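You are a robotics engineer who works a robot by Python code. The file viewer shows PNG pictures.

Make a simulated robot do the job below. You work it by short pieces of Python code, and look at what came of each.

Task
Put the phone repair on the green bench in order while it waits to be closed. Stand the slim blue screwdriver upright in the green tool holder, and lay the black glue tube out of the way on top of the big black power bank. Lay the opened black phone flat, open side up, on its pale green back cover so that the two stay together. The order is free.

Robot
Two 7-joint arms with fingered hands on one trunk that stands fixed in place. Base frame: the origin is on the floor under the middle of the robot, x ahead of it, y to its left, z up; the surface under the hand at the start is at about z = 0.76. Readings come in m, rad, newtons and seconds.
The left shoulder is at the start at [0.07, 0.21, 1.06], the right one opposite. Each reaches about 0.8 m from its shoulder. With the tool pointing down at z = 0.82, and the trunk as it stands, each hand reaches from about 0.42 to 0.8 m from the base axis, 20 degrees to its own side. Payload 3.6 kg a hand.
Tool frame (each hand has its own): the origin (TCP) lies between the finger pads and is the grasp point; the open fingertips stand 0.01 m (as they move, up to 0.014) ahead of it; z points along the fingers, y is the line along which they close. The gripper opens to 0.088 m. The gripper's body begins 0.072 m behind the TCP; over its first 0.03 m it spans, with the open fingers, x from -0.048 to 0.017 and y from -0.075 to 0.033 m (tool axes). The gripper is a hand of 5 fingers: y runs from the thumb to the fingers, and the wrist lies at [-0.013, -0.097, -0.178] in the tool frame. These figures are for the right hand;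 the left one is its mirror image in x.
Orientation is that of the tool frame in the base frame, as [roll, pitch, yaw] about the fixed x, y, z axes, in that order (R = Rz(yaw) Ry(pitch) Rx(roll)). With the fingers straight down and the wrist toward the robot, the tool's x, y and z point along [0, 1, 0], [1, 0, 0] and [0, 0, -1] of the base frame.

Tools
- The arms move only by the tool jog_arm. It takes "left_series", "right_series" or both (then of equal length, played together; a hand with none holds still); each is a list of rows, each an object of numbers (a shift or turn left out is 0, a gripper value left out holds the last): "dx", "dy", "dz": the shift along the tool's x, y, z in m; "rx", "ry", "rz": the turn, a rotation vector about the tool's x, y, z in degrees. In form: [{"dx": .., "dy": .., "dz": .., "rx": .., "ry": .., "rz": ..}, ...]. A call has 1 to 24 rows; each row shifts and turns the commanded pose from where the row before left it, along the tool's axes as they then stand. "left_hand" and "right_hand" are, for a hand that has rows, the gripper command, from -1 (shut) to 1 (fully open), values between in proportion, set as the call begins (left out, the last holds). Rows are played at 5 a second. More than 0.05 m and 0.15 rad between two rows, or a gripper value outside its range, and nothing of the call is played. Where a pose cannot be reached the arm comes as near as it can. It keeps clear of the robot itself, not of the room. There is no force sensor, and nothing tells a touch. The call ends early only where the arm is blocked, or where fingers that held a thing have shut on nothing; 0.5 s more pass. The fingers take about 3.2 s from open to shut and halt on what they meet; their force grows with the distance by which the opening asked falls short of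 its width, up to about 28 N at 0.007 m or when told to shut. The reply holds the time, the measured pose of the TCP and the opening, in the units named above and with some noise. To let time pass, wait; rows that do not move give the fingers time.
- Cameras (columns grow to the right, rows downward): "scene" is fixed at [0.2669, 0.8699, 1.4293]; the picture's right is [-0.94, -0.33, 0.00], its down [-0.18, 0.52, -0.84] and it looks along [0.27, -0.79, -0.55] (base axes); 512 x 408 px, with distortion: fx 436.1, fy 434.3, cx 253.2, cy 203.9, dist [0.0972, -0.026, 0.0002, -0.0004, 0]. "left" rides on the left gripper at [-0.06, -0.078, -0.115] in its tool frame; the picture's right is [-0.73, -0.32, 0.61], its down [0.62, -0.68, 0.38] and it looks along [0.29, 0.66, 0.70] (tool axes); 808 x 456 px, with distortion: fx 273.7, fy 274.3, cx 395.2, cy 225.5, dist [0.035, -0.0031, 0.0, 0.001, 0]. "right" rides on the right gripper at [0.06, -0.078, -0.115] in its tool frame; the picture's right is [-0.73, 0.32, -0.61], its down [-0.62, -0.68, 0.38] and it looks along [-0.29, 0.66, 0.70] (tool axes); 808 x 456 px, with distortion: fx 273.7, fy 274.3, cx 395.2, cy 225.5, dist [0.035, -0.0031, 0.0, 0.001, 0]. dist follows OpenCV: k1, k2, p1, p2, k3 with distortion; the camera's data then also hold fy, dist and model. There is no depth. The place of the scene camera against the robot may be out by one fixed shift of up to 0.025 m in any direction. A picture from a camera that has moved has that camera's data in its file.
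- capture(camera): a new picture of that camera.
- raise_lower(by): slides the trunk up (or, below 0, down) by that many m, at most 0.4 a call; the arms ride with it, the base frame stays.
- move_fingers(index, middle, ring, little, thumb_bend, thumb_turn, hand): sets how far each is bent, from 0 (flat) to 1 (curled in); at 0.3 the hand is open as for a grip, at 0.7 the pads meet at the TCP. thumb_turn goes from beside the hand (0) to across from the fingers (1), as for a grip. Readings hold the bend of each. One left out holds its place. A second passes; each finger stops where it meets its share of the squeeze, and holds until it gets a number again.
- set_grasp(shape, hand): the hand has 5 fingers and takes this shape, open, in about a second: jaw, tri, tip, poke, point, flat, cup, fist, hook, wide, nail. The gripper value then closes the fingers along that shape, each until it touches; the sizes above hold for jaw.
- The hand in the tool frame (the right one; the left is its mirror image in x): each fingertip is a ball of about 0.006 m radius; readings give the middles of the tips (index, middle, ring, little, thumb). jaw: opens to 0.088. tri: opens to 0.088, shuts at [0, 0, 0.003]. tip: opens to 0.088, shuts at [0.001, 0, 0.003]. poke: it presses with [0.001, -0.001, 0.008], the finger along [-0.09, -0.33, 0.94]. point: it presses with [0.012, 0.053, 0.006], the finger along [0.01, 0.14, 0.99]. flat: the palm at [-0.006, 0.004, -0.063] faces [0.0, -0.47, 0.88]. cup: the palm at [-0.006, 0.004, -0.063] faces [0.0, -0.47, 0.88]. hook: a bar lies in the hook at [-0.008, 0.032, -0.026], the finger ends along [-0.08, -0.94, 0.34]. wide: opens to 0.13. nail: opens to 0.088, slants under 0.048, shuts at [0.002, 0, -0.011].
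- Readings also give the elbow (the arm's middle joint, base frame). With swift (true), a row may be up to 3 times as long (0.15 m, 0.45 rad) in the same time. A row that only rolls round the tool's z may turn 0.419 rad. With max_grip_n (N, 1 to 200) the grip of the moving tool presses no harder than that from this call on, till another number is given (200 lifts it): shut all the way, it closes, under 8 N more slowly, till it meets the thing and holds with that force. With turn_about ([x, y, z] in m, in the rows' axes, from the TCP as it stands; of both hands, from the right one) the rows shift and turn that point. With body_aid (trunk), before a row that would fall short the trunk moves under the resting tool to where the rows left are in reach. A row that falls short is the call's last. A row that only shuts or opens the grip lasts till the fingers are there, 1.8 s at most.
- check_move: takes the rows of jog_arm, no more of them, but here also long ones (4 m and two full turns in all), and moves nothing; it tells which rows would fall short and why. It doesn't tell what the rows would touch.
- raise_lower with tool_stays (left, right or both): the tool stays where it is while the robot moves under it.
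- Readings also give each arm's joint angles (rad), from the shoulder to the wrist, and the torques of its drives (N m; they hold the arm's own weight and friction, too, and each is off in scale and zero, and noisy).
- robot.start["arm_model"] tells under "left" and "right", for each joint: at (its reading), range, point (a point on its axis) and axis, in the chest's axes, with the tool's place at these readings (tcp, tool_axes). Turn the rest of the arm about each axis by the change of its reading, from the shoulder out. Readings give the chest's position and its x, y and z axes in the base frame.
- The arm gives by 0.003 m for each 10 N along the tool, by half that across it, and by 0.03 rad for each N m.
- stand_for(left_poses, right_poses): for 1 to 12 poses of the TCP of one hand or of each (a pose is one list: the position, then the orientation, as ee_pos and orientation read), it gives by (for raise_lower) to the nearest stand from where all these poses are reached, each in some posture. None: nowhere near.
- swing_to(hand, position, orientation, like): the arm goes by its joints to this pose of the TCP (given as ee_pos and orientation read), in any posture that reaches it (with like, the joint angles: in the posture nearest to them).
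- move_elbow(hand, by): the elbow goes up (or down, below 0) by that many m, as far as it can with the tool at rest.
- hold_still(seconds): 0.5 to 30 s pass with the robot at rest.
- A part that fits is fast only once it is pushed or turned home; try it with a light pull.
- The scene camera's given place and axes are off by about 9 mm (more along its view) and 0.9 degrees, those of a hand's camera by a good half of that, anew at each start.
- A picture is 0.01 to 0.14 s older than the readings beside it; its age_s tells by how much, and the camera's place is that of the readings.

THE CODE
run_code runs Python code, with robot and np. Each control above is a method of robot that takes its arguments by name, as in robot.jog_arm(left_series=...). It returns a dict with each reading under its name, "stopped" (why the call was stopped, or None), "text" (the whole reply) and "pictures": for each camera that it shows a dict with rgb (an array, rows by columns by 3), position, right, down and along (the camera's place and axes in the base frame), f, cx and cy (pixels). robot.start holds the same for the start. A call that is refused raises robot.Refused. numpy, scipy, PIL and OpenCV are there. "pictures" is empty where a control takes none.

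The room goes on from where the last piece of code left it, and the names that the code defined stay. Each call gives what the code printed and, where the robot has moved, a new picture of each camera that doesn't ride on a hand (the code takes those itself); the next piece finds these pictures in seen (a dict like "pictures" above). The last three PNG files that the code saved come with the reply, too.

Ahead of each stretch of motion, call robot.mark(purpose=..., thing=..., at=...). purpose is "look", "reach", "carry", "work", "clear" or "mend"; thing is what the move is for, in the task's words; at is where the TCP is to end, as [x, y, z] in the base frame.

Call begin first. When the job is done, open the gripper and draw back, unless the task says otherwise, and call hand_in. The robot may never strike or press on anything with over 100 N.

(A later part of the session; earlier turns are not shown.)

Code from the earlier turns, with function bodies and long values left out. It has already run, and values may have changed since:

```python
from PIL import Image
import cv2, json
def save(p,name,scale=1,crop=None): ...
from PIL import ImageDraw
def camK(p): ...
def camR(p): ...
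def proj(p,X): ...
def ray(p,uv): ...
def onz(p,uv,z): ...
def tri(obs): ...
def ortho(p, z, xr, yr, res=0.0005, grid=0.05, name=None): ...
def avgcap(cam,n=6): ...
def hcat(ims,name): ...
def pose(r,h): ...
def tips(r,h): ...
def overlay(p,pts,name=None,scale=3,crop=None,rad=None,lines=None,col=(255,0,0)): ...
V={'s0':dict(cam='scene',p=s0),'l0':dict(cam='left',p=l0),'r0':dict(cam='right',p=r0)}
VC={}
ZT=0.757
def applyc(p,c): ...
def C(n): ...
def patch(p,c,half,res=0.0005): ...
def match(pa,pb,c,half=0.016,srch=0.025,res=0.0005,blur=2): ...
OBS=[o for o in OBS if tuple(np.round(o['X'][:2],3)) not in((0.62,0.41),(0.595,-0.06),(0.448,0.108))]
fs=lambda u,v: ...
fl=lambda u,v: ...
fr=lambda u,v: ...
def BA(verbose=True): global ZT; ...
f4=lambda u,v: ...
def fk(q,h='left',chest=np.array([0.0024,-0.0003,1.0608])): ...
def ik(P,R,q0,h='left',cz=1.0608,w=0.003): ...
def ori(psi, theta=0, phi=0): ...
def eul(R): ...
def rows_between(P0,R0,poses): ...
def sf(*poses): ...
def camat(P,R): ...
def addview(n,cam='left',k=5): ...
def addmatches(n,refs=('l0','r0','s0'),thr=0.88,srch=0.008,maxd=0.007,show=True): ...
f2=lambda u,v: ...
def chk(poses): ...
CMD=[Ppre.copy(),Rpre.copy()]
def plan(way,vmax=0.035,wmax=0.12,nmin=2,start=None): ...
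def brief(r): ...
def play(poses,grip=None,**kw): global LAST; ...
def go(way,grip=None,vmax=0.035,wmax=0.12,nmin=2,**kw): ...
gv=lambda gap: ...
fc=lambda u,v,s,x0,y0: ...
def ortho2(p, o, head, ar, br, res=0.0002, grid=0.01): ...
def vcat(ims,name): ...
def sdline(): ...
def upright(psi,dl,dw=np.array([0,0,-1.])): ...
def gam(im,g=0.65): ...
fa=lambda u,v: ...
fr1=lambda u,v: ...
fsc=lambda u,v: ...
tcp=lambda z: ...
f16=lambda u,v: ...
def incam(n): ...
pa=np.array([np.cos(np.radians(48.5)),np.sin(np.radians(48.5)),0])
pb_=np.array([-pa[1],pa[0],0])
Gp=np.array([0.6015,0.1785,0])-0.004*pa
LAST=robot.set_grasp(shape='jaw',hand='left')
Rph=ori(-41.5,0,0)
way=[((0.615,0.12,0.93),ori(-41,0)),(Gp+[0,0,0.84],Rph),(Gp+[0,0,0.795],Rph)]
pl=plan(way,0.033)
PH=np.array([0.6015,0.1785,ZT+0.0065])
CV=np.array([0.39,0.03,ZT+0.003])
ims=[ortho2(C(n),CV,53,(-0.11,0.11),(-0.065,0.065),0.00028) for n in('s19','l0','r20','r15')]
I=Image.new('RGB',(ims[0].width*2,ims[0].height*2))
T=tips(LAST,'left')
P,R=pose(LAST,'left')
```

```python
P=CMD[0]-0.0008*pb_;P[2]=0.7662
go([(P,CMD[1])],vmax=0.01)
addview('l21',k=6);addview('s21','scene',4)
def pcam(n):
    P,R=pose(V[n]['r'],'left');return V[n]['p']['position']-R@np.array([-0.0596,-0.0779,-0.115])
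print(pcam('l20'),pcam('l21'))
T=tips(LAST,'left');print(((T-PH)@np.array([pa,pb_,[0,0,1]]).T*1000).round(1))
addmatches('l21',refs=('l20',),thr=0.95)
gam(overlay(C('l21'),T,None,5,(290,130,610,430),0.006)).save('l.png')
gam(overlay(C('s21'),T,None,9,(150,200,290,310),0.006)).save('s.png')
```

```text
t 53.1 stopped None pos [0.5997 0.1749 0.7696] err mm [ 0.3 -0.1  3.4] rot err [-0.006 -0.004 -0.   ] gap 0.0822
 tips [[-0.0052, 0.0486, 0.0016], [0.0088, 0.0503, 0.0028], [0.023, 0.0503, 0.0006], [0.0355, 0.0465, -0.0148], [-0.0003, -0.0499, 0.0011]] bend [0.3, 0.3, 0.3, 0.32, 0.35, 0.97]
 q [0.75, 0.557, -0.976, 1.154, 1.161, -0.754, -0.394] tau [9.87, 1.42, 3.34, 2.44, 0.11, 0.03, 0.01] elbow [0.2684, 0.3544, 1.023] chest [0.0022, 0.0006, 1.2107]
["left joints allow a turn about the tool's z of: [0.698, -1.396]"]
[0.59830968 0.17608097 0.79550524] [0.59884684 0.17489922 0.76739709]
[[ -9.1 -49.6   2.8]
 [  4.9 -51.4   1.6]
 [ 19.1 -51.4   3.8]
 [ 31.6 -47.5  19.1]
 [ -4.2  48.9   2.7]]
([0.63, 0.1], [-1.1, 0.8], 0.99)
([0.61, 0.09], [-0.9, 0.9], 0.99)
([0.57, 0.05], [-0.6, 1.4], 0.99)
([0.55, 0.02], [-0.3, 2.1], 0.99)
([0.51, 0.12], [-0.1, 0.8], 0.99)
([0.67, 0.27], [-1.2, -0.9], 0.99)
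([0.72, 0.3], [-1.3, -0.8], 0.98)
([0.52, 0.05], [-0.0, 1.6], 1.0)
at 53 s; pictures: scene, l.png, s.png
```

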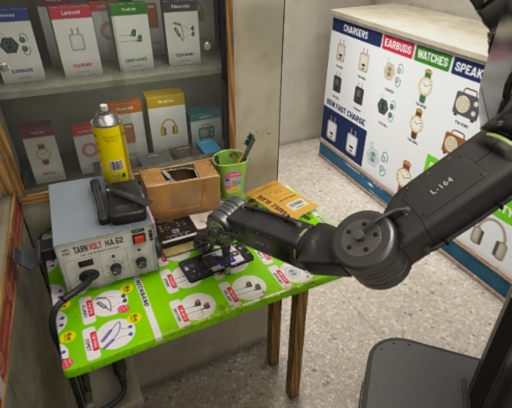

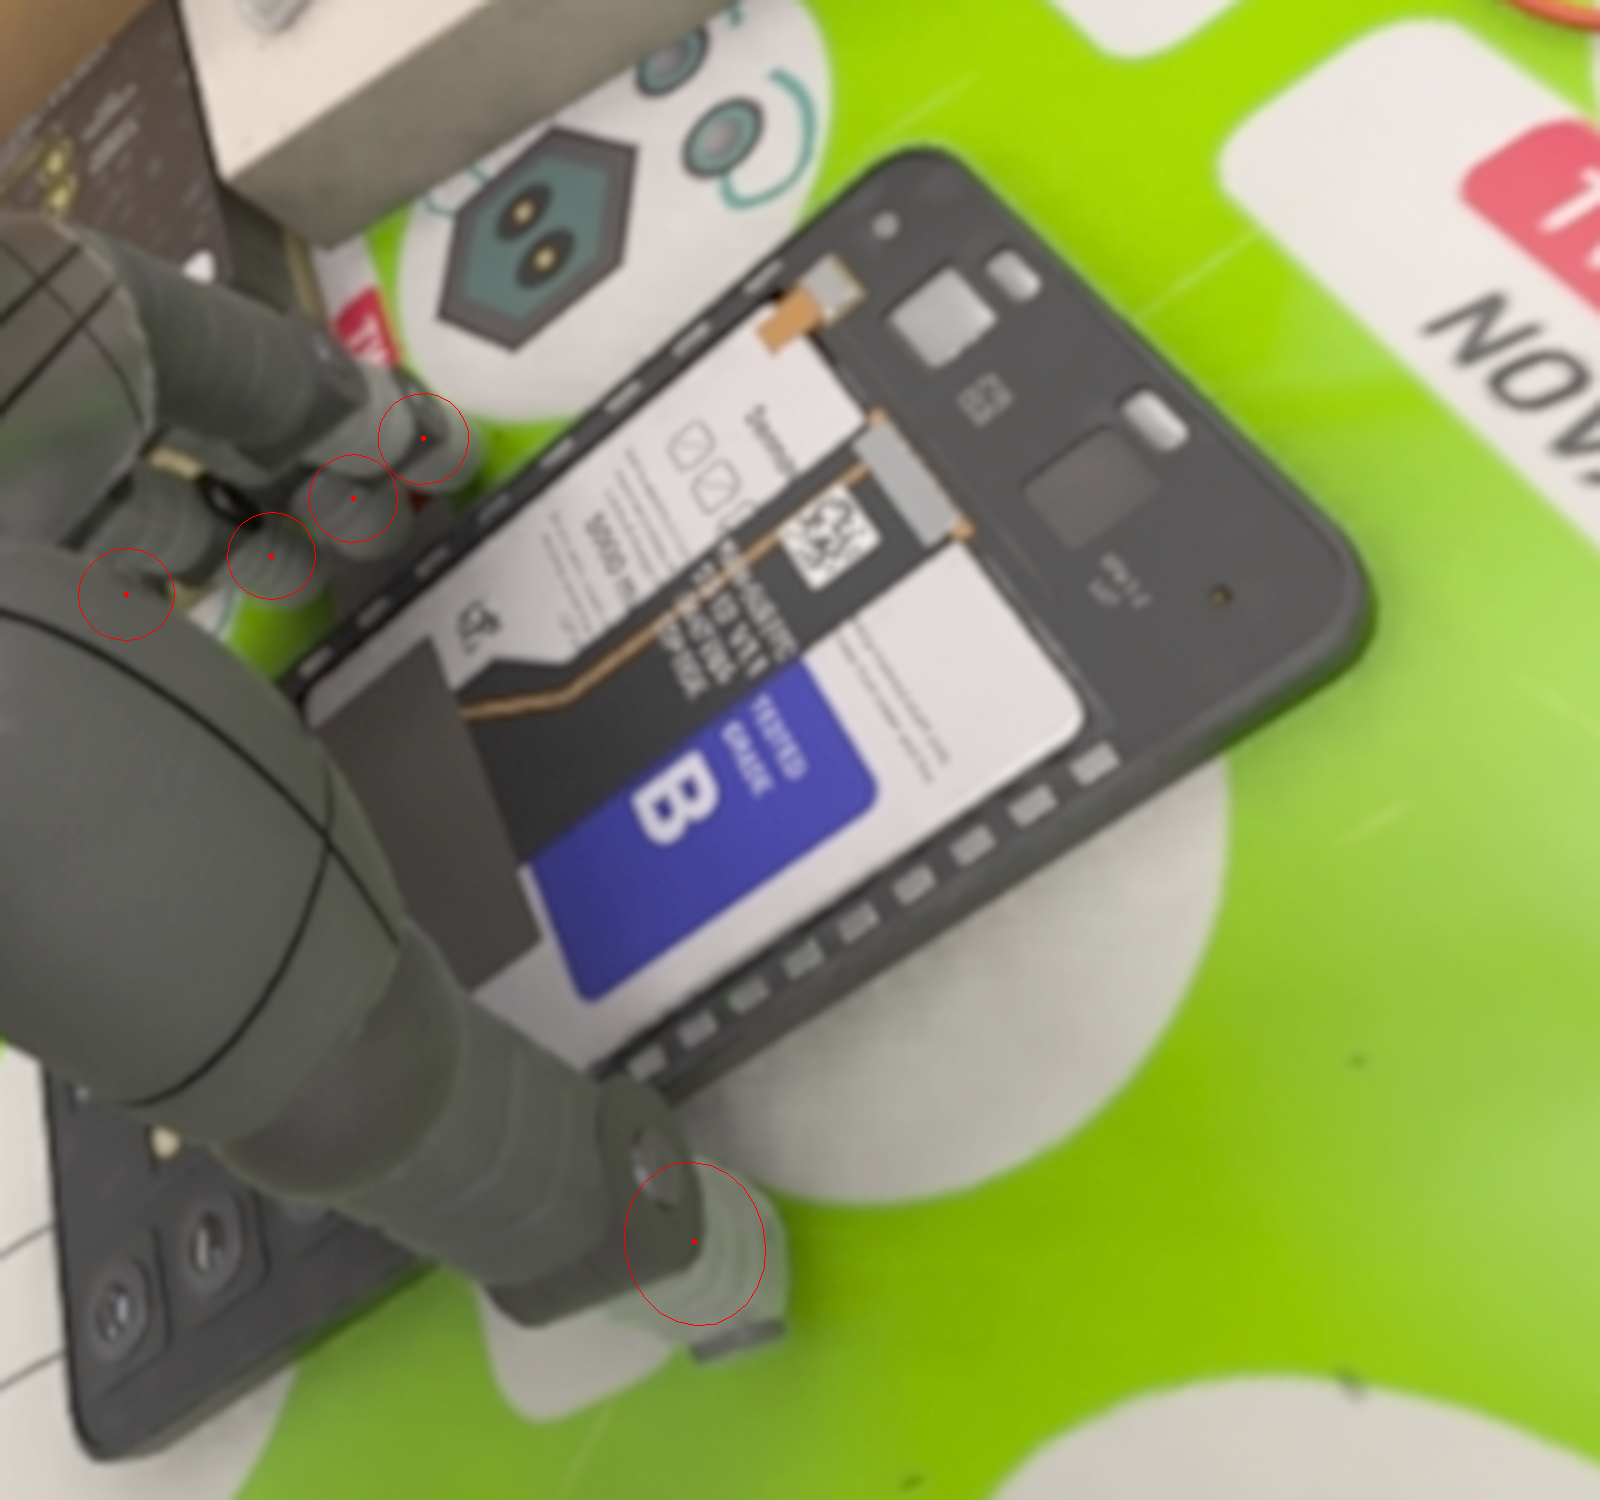

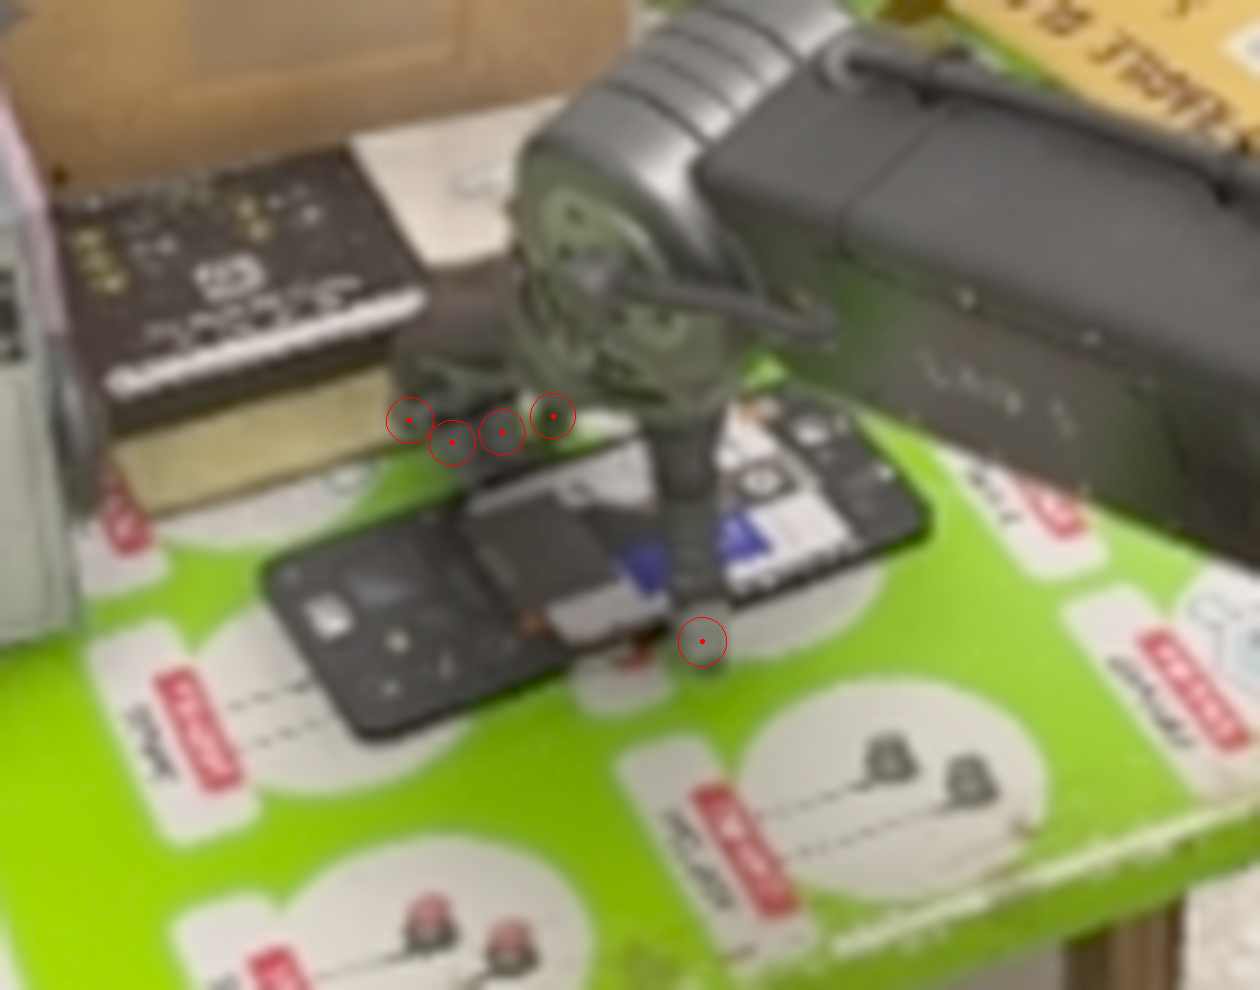

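```python
P=CMD[0]+[0,0,0.0005]
play([(P,CMD[1])]*4,grip=-1,max_grip_n=22)
addview('l22',k=5);addview('s22','scene',3)
print(pcam('l22'))
T=tips(LAST,'left');print(((T-PH)@np.array([pa,pb_,[0,0,1]]).T*1000).round(1))
gam(overlay(C('l22'),None,None,4,(290,130,610,430),0.006)).save('l.png')
gam(overlay(C('s22'),None,None,9,(150,200,290,310),0.006)).save('s.png')
```

```text
t 55.5 stopped None pos [0.5987 0.1739 0.7685] err mm [-0.7 -1.1  1.8] rot err [-0.004 -0.004 -0.003] gap 0.0685
 tips [[-0.0045, 0.0402, 0.0023], [0.0091, 0.0414, 0.0029], [0.0235, 0.0403, -0.0005], [0.0345, 0.0345, -0.0102], [-0.0016, -0.0402, 0.0029]] bend [0.39, 0.39, 0.4, 0.45, 0.41, 0.98]
 q [0.75, 0.557, -0.976, 1.157, 1.159, -0.754, -0.393] tau [10.3, 2.54, 3.22, 2.05, -0.03, -0.1, 0.0] elbow [0.2684, 0.3544, 1.023] chest [0.0025, 0.0003, 1.2106]
["left joints allow a turn about the tool's z of: [0.698, -1.396]"]
[0.59881395 0.17386618 0.76797792]
[[ -9.9 -41.1   0.9]
 [  3.7 -42.4   0.3]
 [ 18.1 -41.3   3.7]
 [ 29.1 -35.5  13.3]
 [ -6.8  39.2  -0.1]]
at 56 s; pictures: scene, l.png, s.png
```

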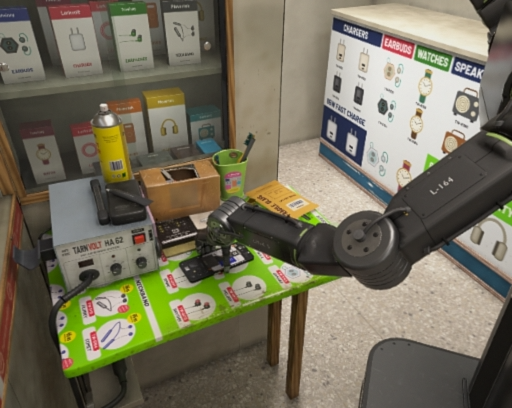

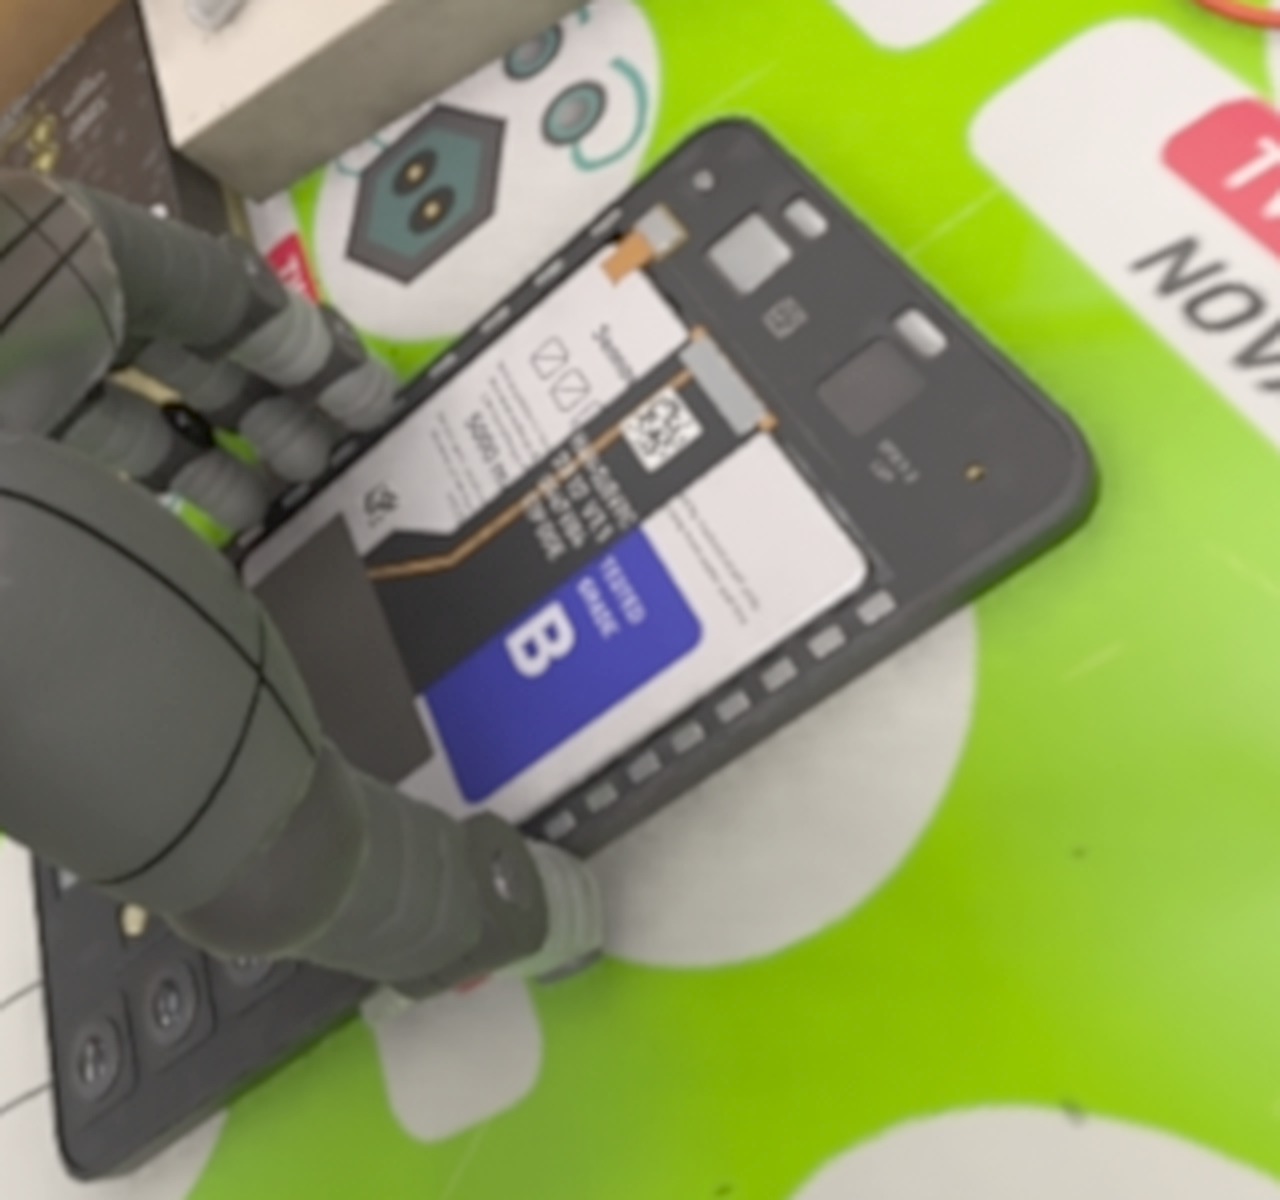

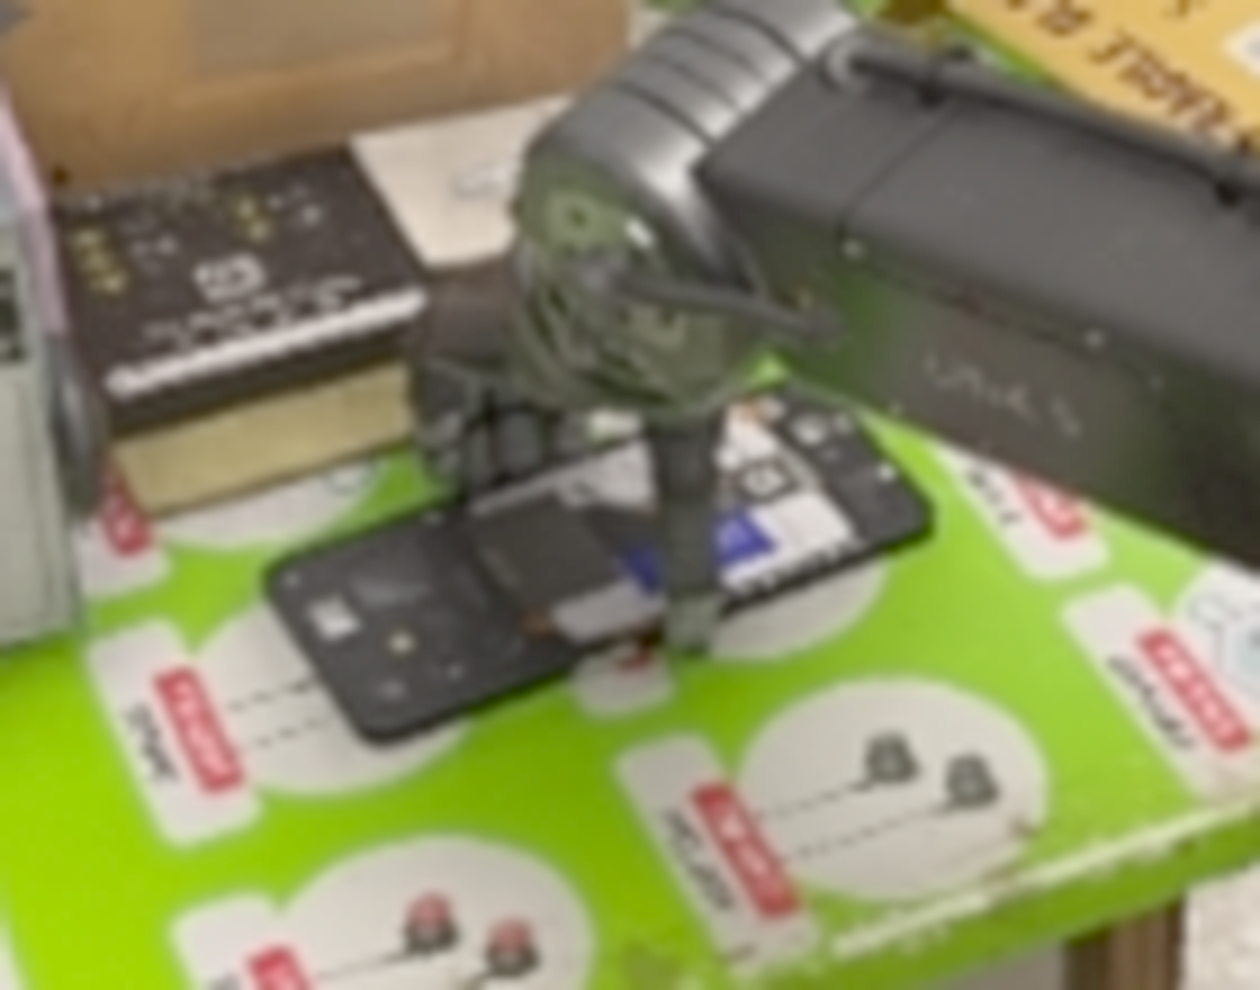

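```python
robot.mark(purpose='carry',thing='opened black phone',at=[0.387,0.023,0.776])
P=CMD[0].copy()
go([(P+[0,0,0.016],CMD[1])],vmax=0.005)
addview('l23',k=5);addview('s23','scene',3)
print(pcam('l23'))
gam(overlay(C('l23'),None,None,4,(290,130,610,430),0.006)).save('l.png')
gam(overlay(C('s23'),None,None,9,(150,200,290,310),0.006)).save('s.png')
```

```text
t 56.9 stopped stopped in row 6 (left hand): the held thing left the tool; the commanded pose is now the measured one pos [0.5992 0.1764 0.7826] err mm [-0.2  1.4 -0.1] rot err [-0.002 -0.001 -0.   ] gap 0.0252
 tips [[-0.0045, 0.0138, 0.0022], [0.0094, 0.0206, 0.0013], [0.0224, 0.0325, 0.0009], [0.0361, 0.0308, -0.0081], [-0.0021, -0.0024, -0.0022]] bend [0.65, 0.58, 0.45, 0.49, 0.82, 1.0]
 q [0.775, 0.586, -1.005, 1.203, 1.162, -0.77, -0.346] tau [12.98, 2.81, 4.99, 3.23, 0.01, 0.4, 0.05] elbow [0.2704, 0.3607, 1.0293] chest [0.0044, 0.0002, 1.2107]
["left joints allow a turn about the tool's z of: [0.873, -1.396]", 'stopped in row 6 (left hand): the held thing left the tool; the commanded pose is now the measured one']
[0.59933327 0.17598485 0.78346467]
at 58 s; pictures: scene, l.png, s.png
```

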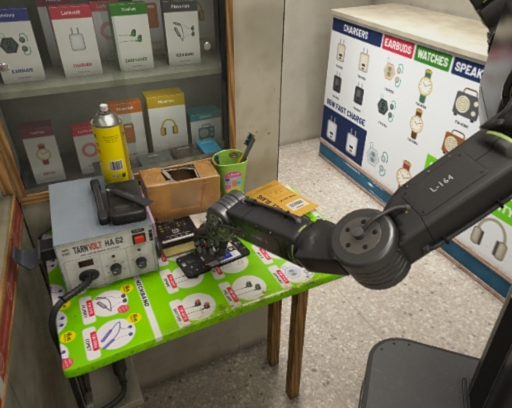

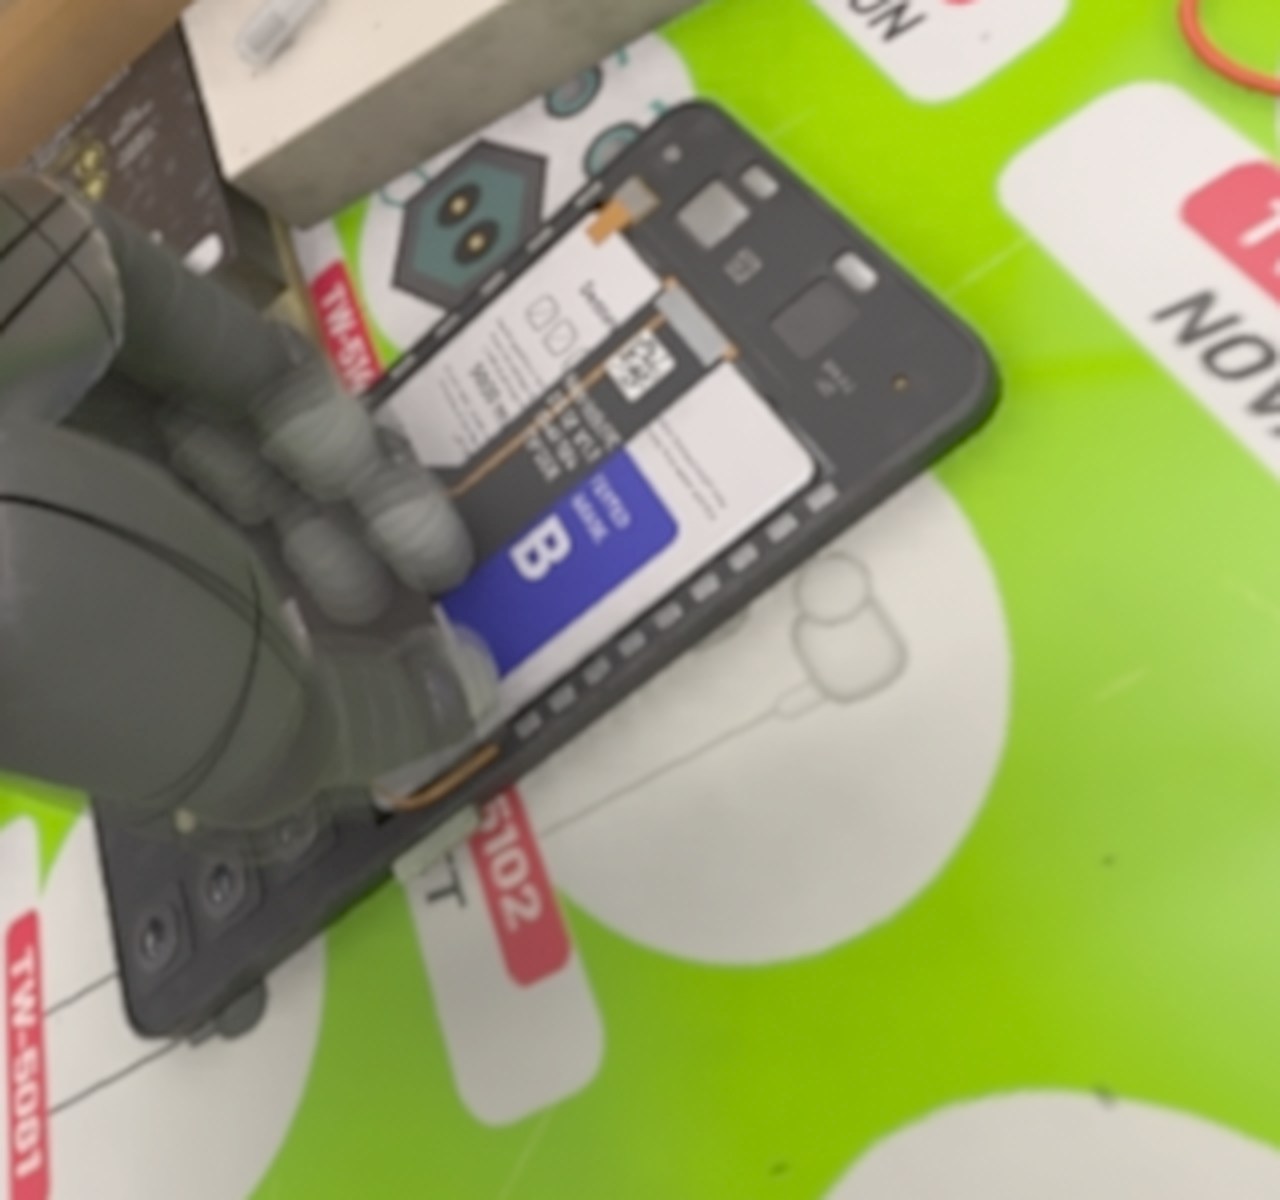

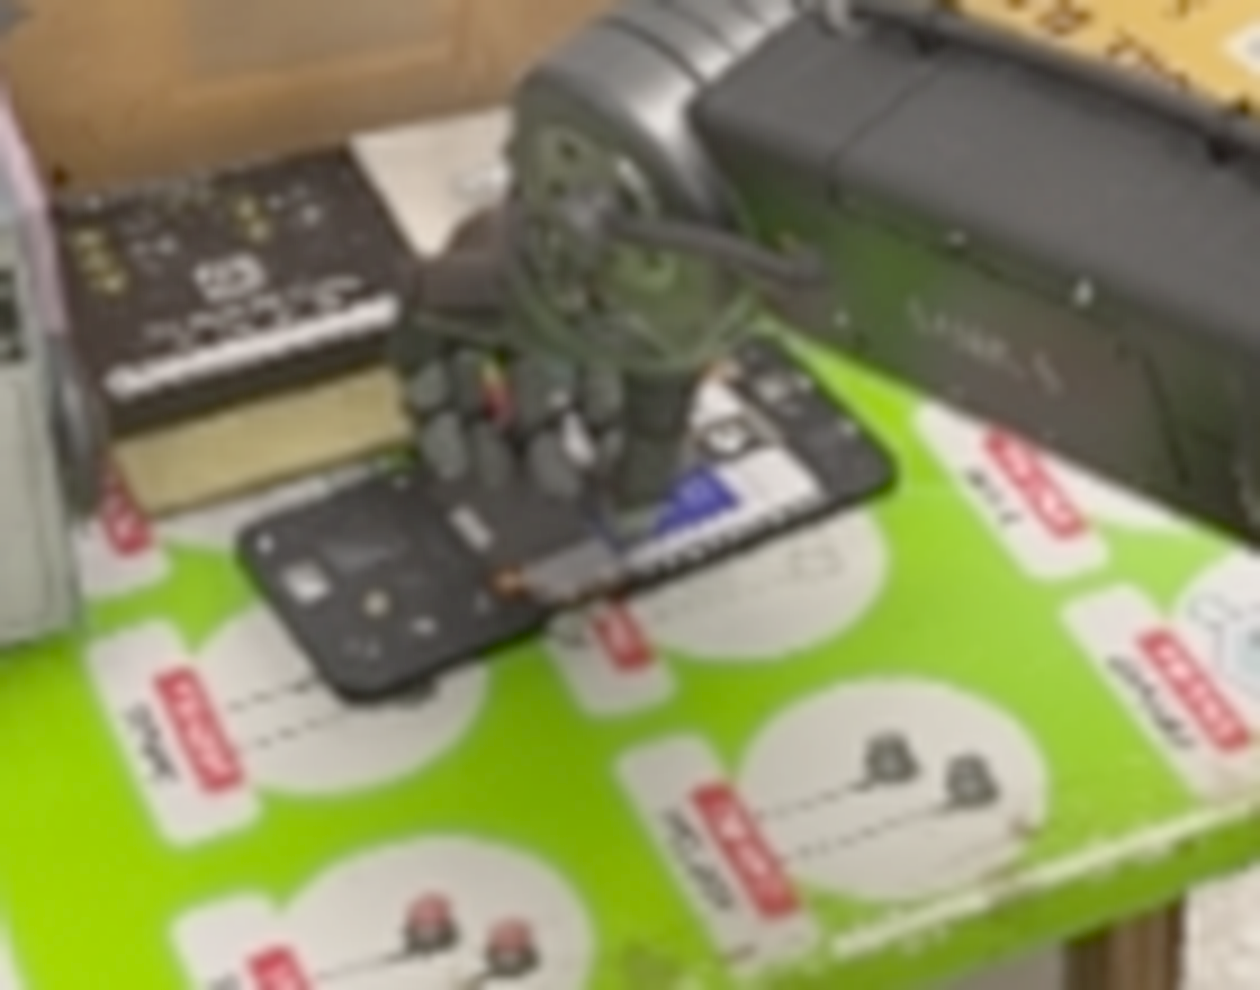

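```python
addview('l24',k=6);addview('s24','scene',4);addview('r24','right',5)
addmatches('l24',refs=('l20',),thr=0.95)
BA(False)
for n in('l20','l21','l24'): print(n,(camR(V[n]['p']).T@VC[n][:3]*1000).round(1),(camR(V[n]['p']).T@VC[n][3:]*1000).round(1),pcam(n))
print(ZT)
vcat([ortho2(C(n),PH,48.5,(-0.095,0.105),(-0.095,0.04),0.00018) for n in('l24','s24')],'a.png')
# which tips bore the contact?
def jt(r,X,F):
    q=np.array(r['left_joint angles']);ch=np.array([0.0044,0.0015,1.208]);p0,R0,_=fk(q,'left',ch);l=R0.T@(X-p0);J=[]
    for i in range(7):
        dq=np.zeros(7);dq[i]=1e-5;p,R,_=fk(q+dq,'left',ch);J.append((p+R@l-X)@F/1e-5)
    return -np.array(J)
r=V['l21']['r'];T=tips(r,'left')
print('thumb',jt(r,T[4],np.array([0,0,6.])).round(2),'middle',jt(r,T[1],np.array([0,0,6.])).round(2))
free=(np.array(V['l20']['r']['left_joint torques'])+np.array(V['l23']['r']['left_joint torques']))/2
print((np.array(r['left_joint torques'])-free).round(2),(np.array(V['l22']['r']['left_joint torques'])-free).round(2))
# side wall height from the low view
def wall(p,o,ax,ar,zr,res=0.00005):
    As=np.arange(ar[0],ar[1],res);Zs=np.arange(zr[1],zr[0],-res);A,Z=np.meshgrid(As,Zs)
    X=np.asarray(o)+A.reshape(-1,1)*ax+Z.reshape(-1,1)*np.array([0,0,1.])
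    uv=proj(p,X).reshape(A.shape+(2,)).astype(np.float32)
    I=gam(Image.fromarray(cv2.remap(np.asarray(p['rgb']).astype(np.uint8),uv[...,0],uv[...,1],cv2.INTER_CUBIC)),0.5);D=ImageDraw.Draw(I,'RGBA')
    for z in np.arange(0,zr[1],0.002):
        y=(zr[1]-z)/res;D.line([(0,y),(I.width,y)],fill=(0,255,255,60));D.text((2,y),'%d'%round(z*1000),fill=(255,0,0))
    return I
o=np.array([0.6015,0.1785,ZT])+0.0365*pb_
vcat([wall(C(n),o,pa,(-0.04,0.04),(-0.003,0.012)) for n in('l11','l10','l9')],'b.png')
```

```text
([0.57, 0.05], [0.8, -0.2], 0.99)
([0.55, 0.02], [0.7, -0.4], 0.99)
([0.51, 0.12], [0.5, 0.4], 1.0)
([0.48, 0.09], [0.6, 0.2], 0.99)
([0.67, 0.27], [2.1, 1.1], 0.99)
([0.75, 0.32], [2.8, 1.5], 0.99)
([0.72, 0.3], [2.6, 1.3], 0.99)
([0.52, 0.05], [0.7, -0.1], 1.0)
l20 [-0.4  0.2 -0. ] [ 0.1 -0.1  0.6] [0.59830968 0.17608097 0.79550524]
l21 [-0.1  0.1  1.1] [-1.2 -0.   0.2] [0.59884684 0.17489922 0.76739709]
l24 [-0.3 -0.4 -0.7] [-0.3  1.5  0.6] [0.59929327 0.17596485 0.78346467]
0.7588529561364463
thumb [-2.93  0.03 -1.55 -1.17 -0.14 -0.23 -0.04] middle [-3.41  0.29 -2.01 -1.54 -0.24 -0.8  -0.  ]
[-3.13 -1.13 -1.6  -0.54  0.1  -0.37 -0.03] [-2.7  -0.01 -1.72 -0.93 -0.04 -0.5  -0.04]
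at 58 s; pictures: a.png, b.png
```

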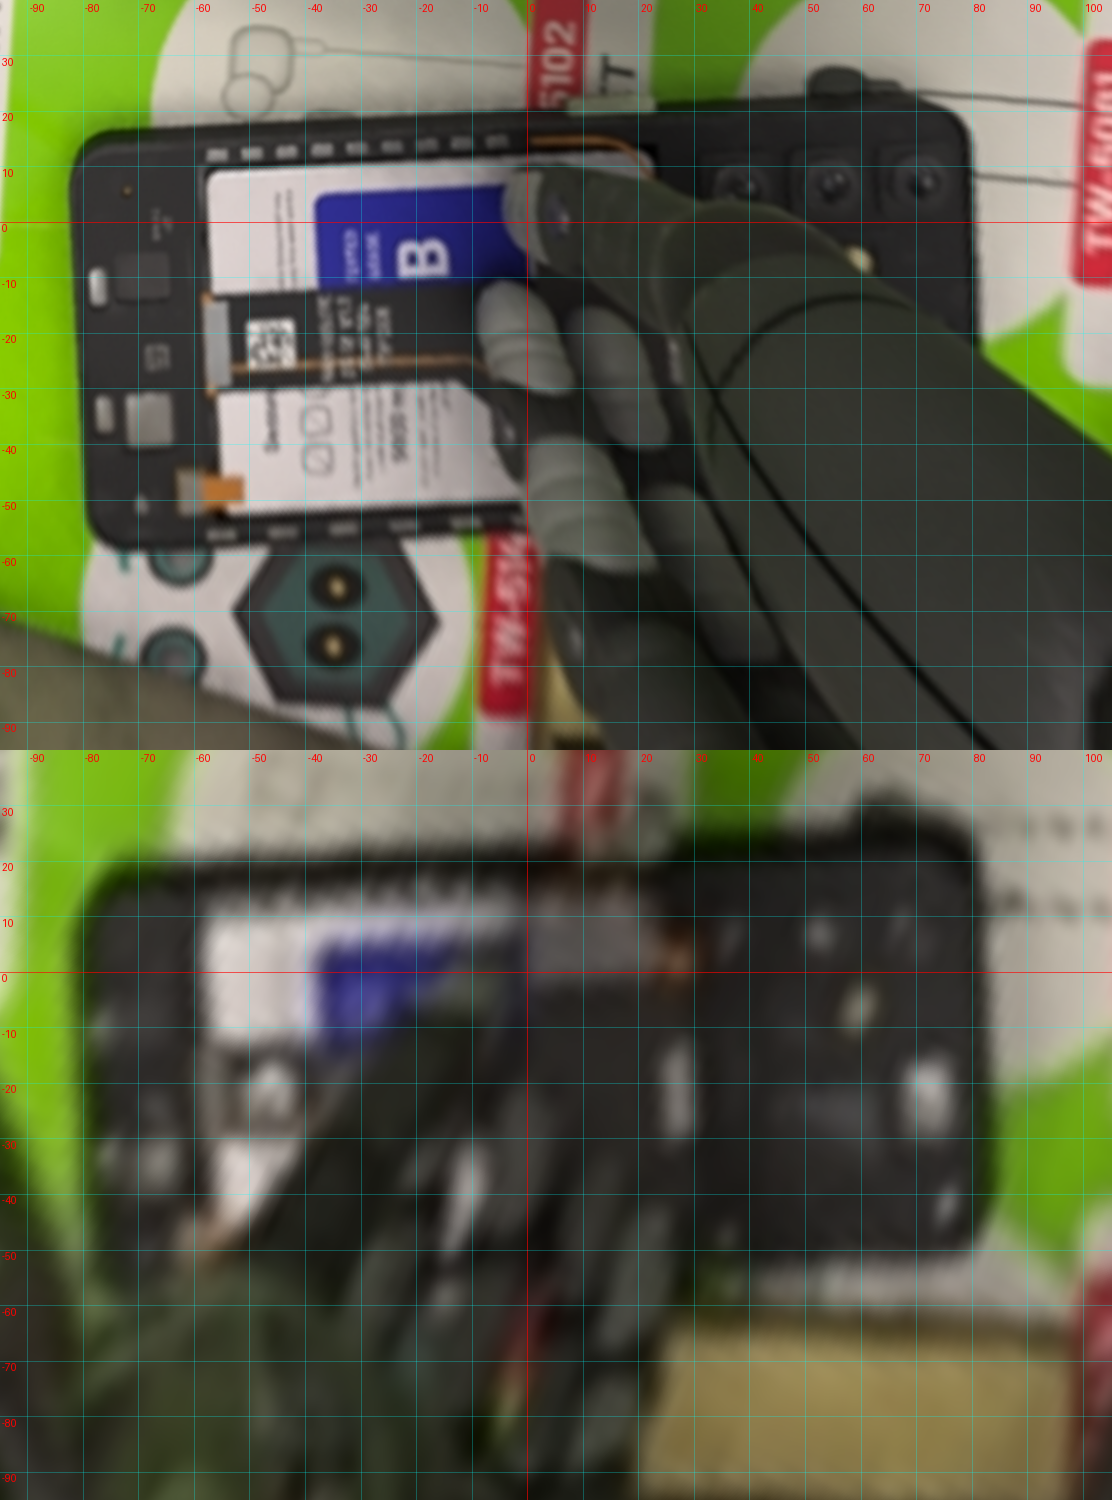

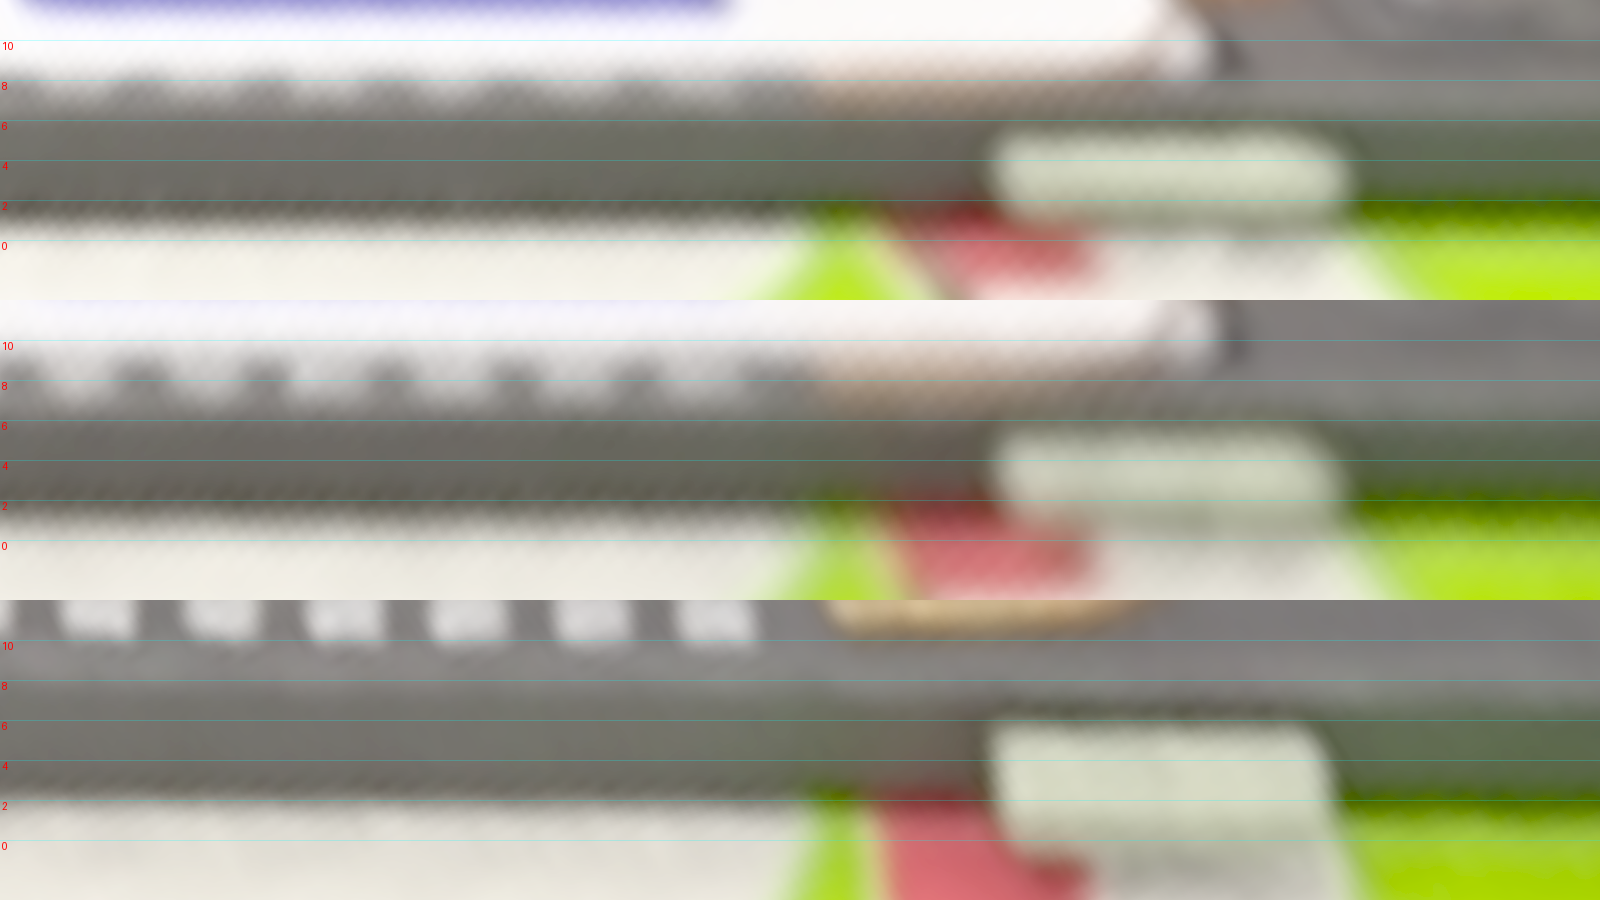

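```python
CMD[0]=np.array([0.5992,0.1761,0.7828]);CMD[1]=Rph.copy()
P0=CMD[0].copy();P1=P0+[0,0,-0.0097];P2=P1+0.032*pb_;P3=P2+[0,0,0.022]-0.012*pb_
robot.mark(purpose='mend',thing='opened black phone',at=P3.round(4).tolist())
poses=plan([(P1,Rph)],0.007)+plan([(P2,Rph)],0.008,start=[P1,Rph])+plan([(P2+[0,0,0.008],Rph),(P3,Rph)],0.012,start=[P2,Rph])
print(len(poses));play(poses)
addview('l25',k=5);addview('s25','scene',4)
vcat([ortho2(C(n),PH,48.5,(-0.095,0.105),(-0.075,0.07),0.0002) for n in('l25','s25')],'a.png')
```

```text
16
t 61.3 stopped None pos [0.5833 0.1896 0.7946] err mm [-0.9  0.2 -0.5] rot err [-0.002 -0.001 -0.   ] gap 0.0
 tips [[-0.007, -0.0002, 0.0027], [0.0097, 0.0048, 0.0036], [0.0228, 0.0018, 0.0007], [0.0365, 0.0043, -0.0102], [0.0013, 0.0015, 0.0002]] bend [0.71, 0.7, 0.71, 0.71, 0.72, 1.0]
 q [0.745, 0.665, -0.984, 1.318, 1.154, -0.794, -0.304] tau [12.47, 2.72, 5.11, 2.85, 0.15, 0.41, 0.01] elbow [0.2584, 0.3812, 1.0323] chest [0.0043, 0.0003, 1.2107]
["left joints allow a turn about the tool's z of: [1.047, -1.222]"]
at 62 s; pictures: scene, a.png
```

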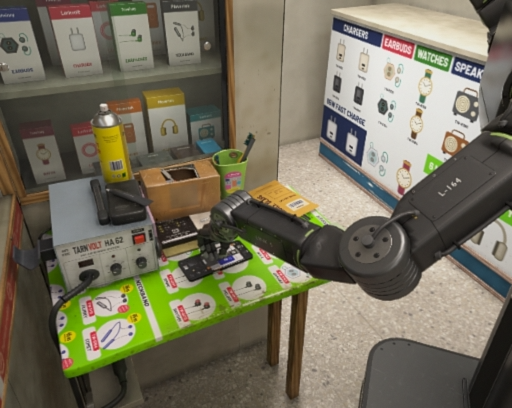

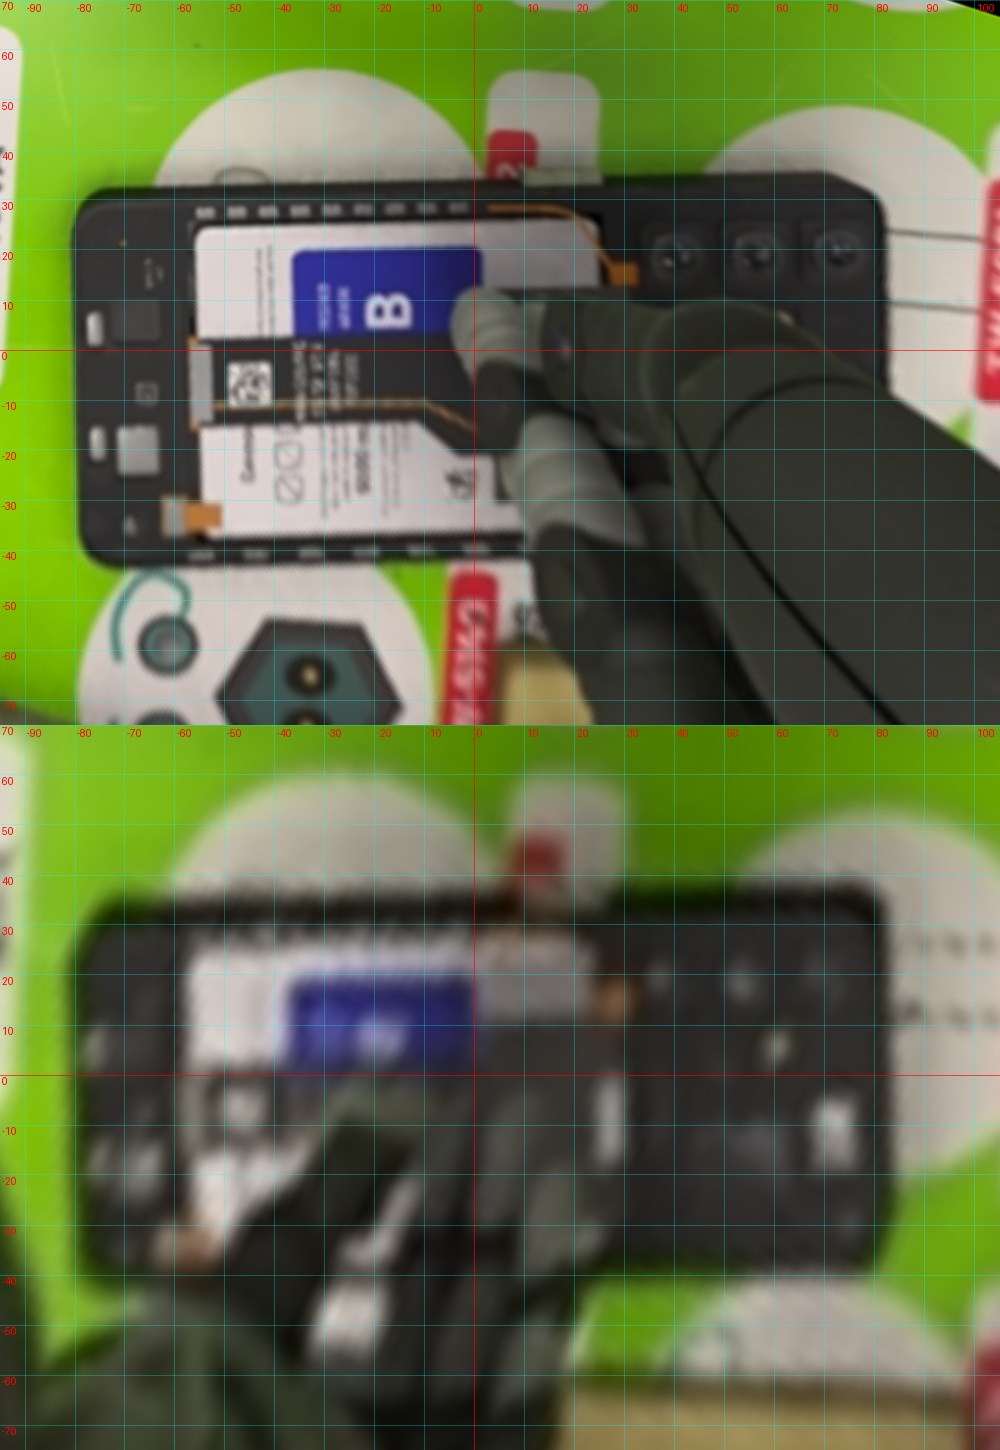

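```python
pa2=np.array([np.cos(np.radians(49.9)),np.sin(np.radians(49.9)),0]);pb2=np.array([-pa2[1],pa2[0],0])
PH2=np.array([0.6015,0.1785,ZT+0.0062])+0.0003*pa-0.005*pb_
Gp=PH2-0.0015*pa2+0.001*pb2;Gp[2]=0.779
robot.mark(purpose='mend',thing='opened black phone',at=[float(Gp[0]),float(Gp[1]),0.767])
LAST=robot.set_grasp(shape='tri',hand='left');brief(LAST)
Rph2=ori(-40.1,2.0,-0.4)
go([(Gp+[0,0,0.008],Rph2),(Gp,Rph2)],grip=gv(0.081),vmax=0.012,max_grip_n=200)
addview('l26',k=6);addview('s26','scene',4)
addmatches('l26',refs=('l20',),thr=0.95,show=False);BA(False)
print(pcam('l26'),(camR(V['l26']['p']).T@VC['l26'][:3]*1000).round(1))
def tipsc(n):
    P,R=pose(V[n]['r'],'left');return pcam(n)+camR(V[n]['p']).T@VC.get(n,np.zeros(6))[:3]+np.array(V[n]['r']['left_fingertips'])@R.T
T=tipsc('l26')[[0,1,4]];print(((T-PH2)@np.array([pa2,pb2,[0,0,1]]).T*1000).round(1))
vcat([ortho2(C(n),PH2,49.9,(-0.095,0.105),(-0.075,0.06),0.0002) for n in('l26','s26')],'a.png')
gam(overlay(C('l26'),T,None,5,(290,150,520,430),0.006)).save('l.png')
```

```text
t 62.8 stopped None pos [0.5835 0.1895 0.7946] err mm [-0.7  0.1 -0.5] rot err [-0.002 -0.001 -0.   ] gap 0.0791
 tips [[-0.0101, 0.0449, 0.0042], [0.0078, 0.0488, 0.0035], [0.02, -0.0055, -0.0445], [0.0301, -0.0079, -0.0484], [0.0034, -0.0488, 0.0006]] bend [0.33, 0.31, 0.94, 0.93, 0.38, 1.0]
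 q [0.745, 0.665, -0.984, 1.316, 1.154, -0.794, -0.305] tau [11.98, 2.89, 4.78, 3.19, 0.1, 0.49, 0.05] elbow [0.2556, 0.3789, 1.0336] chest [0.0042, 0.0003, 1.2107]
t 64.6 stopped None pos [0.6032 0.1734 0.7777] err mm [-0.5 -1.5 -1.3] rot err [-0.001  0.    -0.003] gap 0.0816
 tips [[-0.0074, 0.0452, 0.0039], [0.0071, 0.0464, 0.003], [0.021, -0.0052, -0.0462], [0.0302, -0.0068, -0.0514], [0.0002, -0.0465, 0.0015]] bend [0.33, 0.33, 0.95, 0.96, 0.32, 0.97]
 q [0.771, 0.569, -1.005, 1.199, 1.079, -0.764, -0.288] tau [12.14, 1.97, 4.46, 2.84, 0.02, 0.51, 0.11] elbow [0.2711, 0.3551, 1.0246] chest [0.0043, 0.0002, 1.2107]
["left joints allow a turn about the tool's z of: [0.873, -1.396]"]
[0.60309927 0.17358708 0.7789817 ] [-0.1  0.5 -0.6]
[[-10.  -44.2   8.9]
 [  4.4 -45.4  10.3]
 [ -2.3  47.5  12.2]]
at 65 s; pictures: scene, a.png, l.png
```

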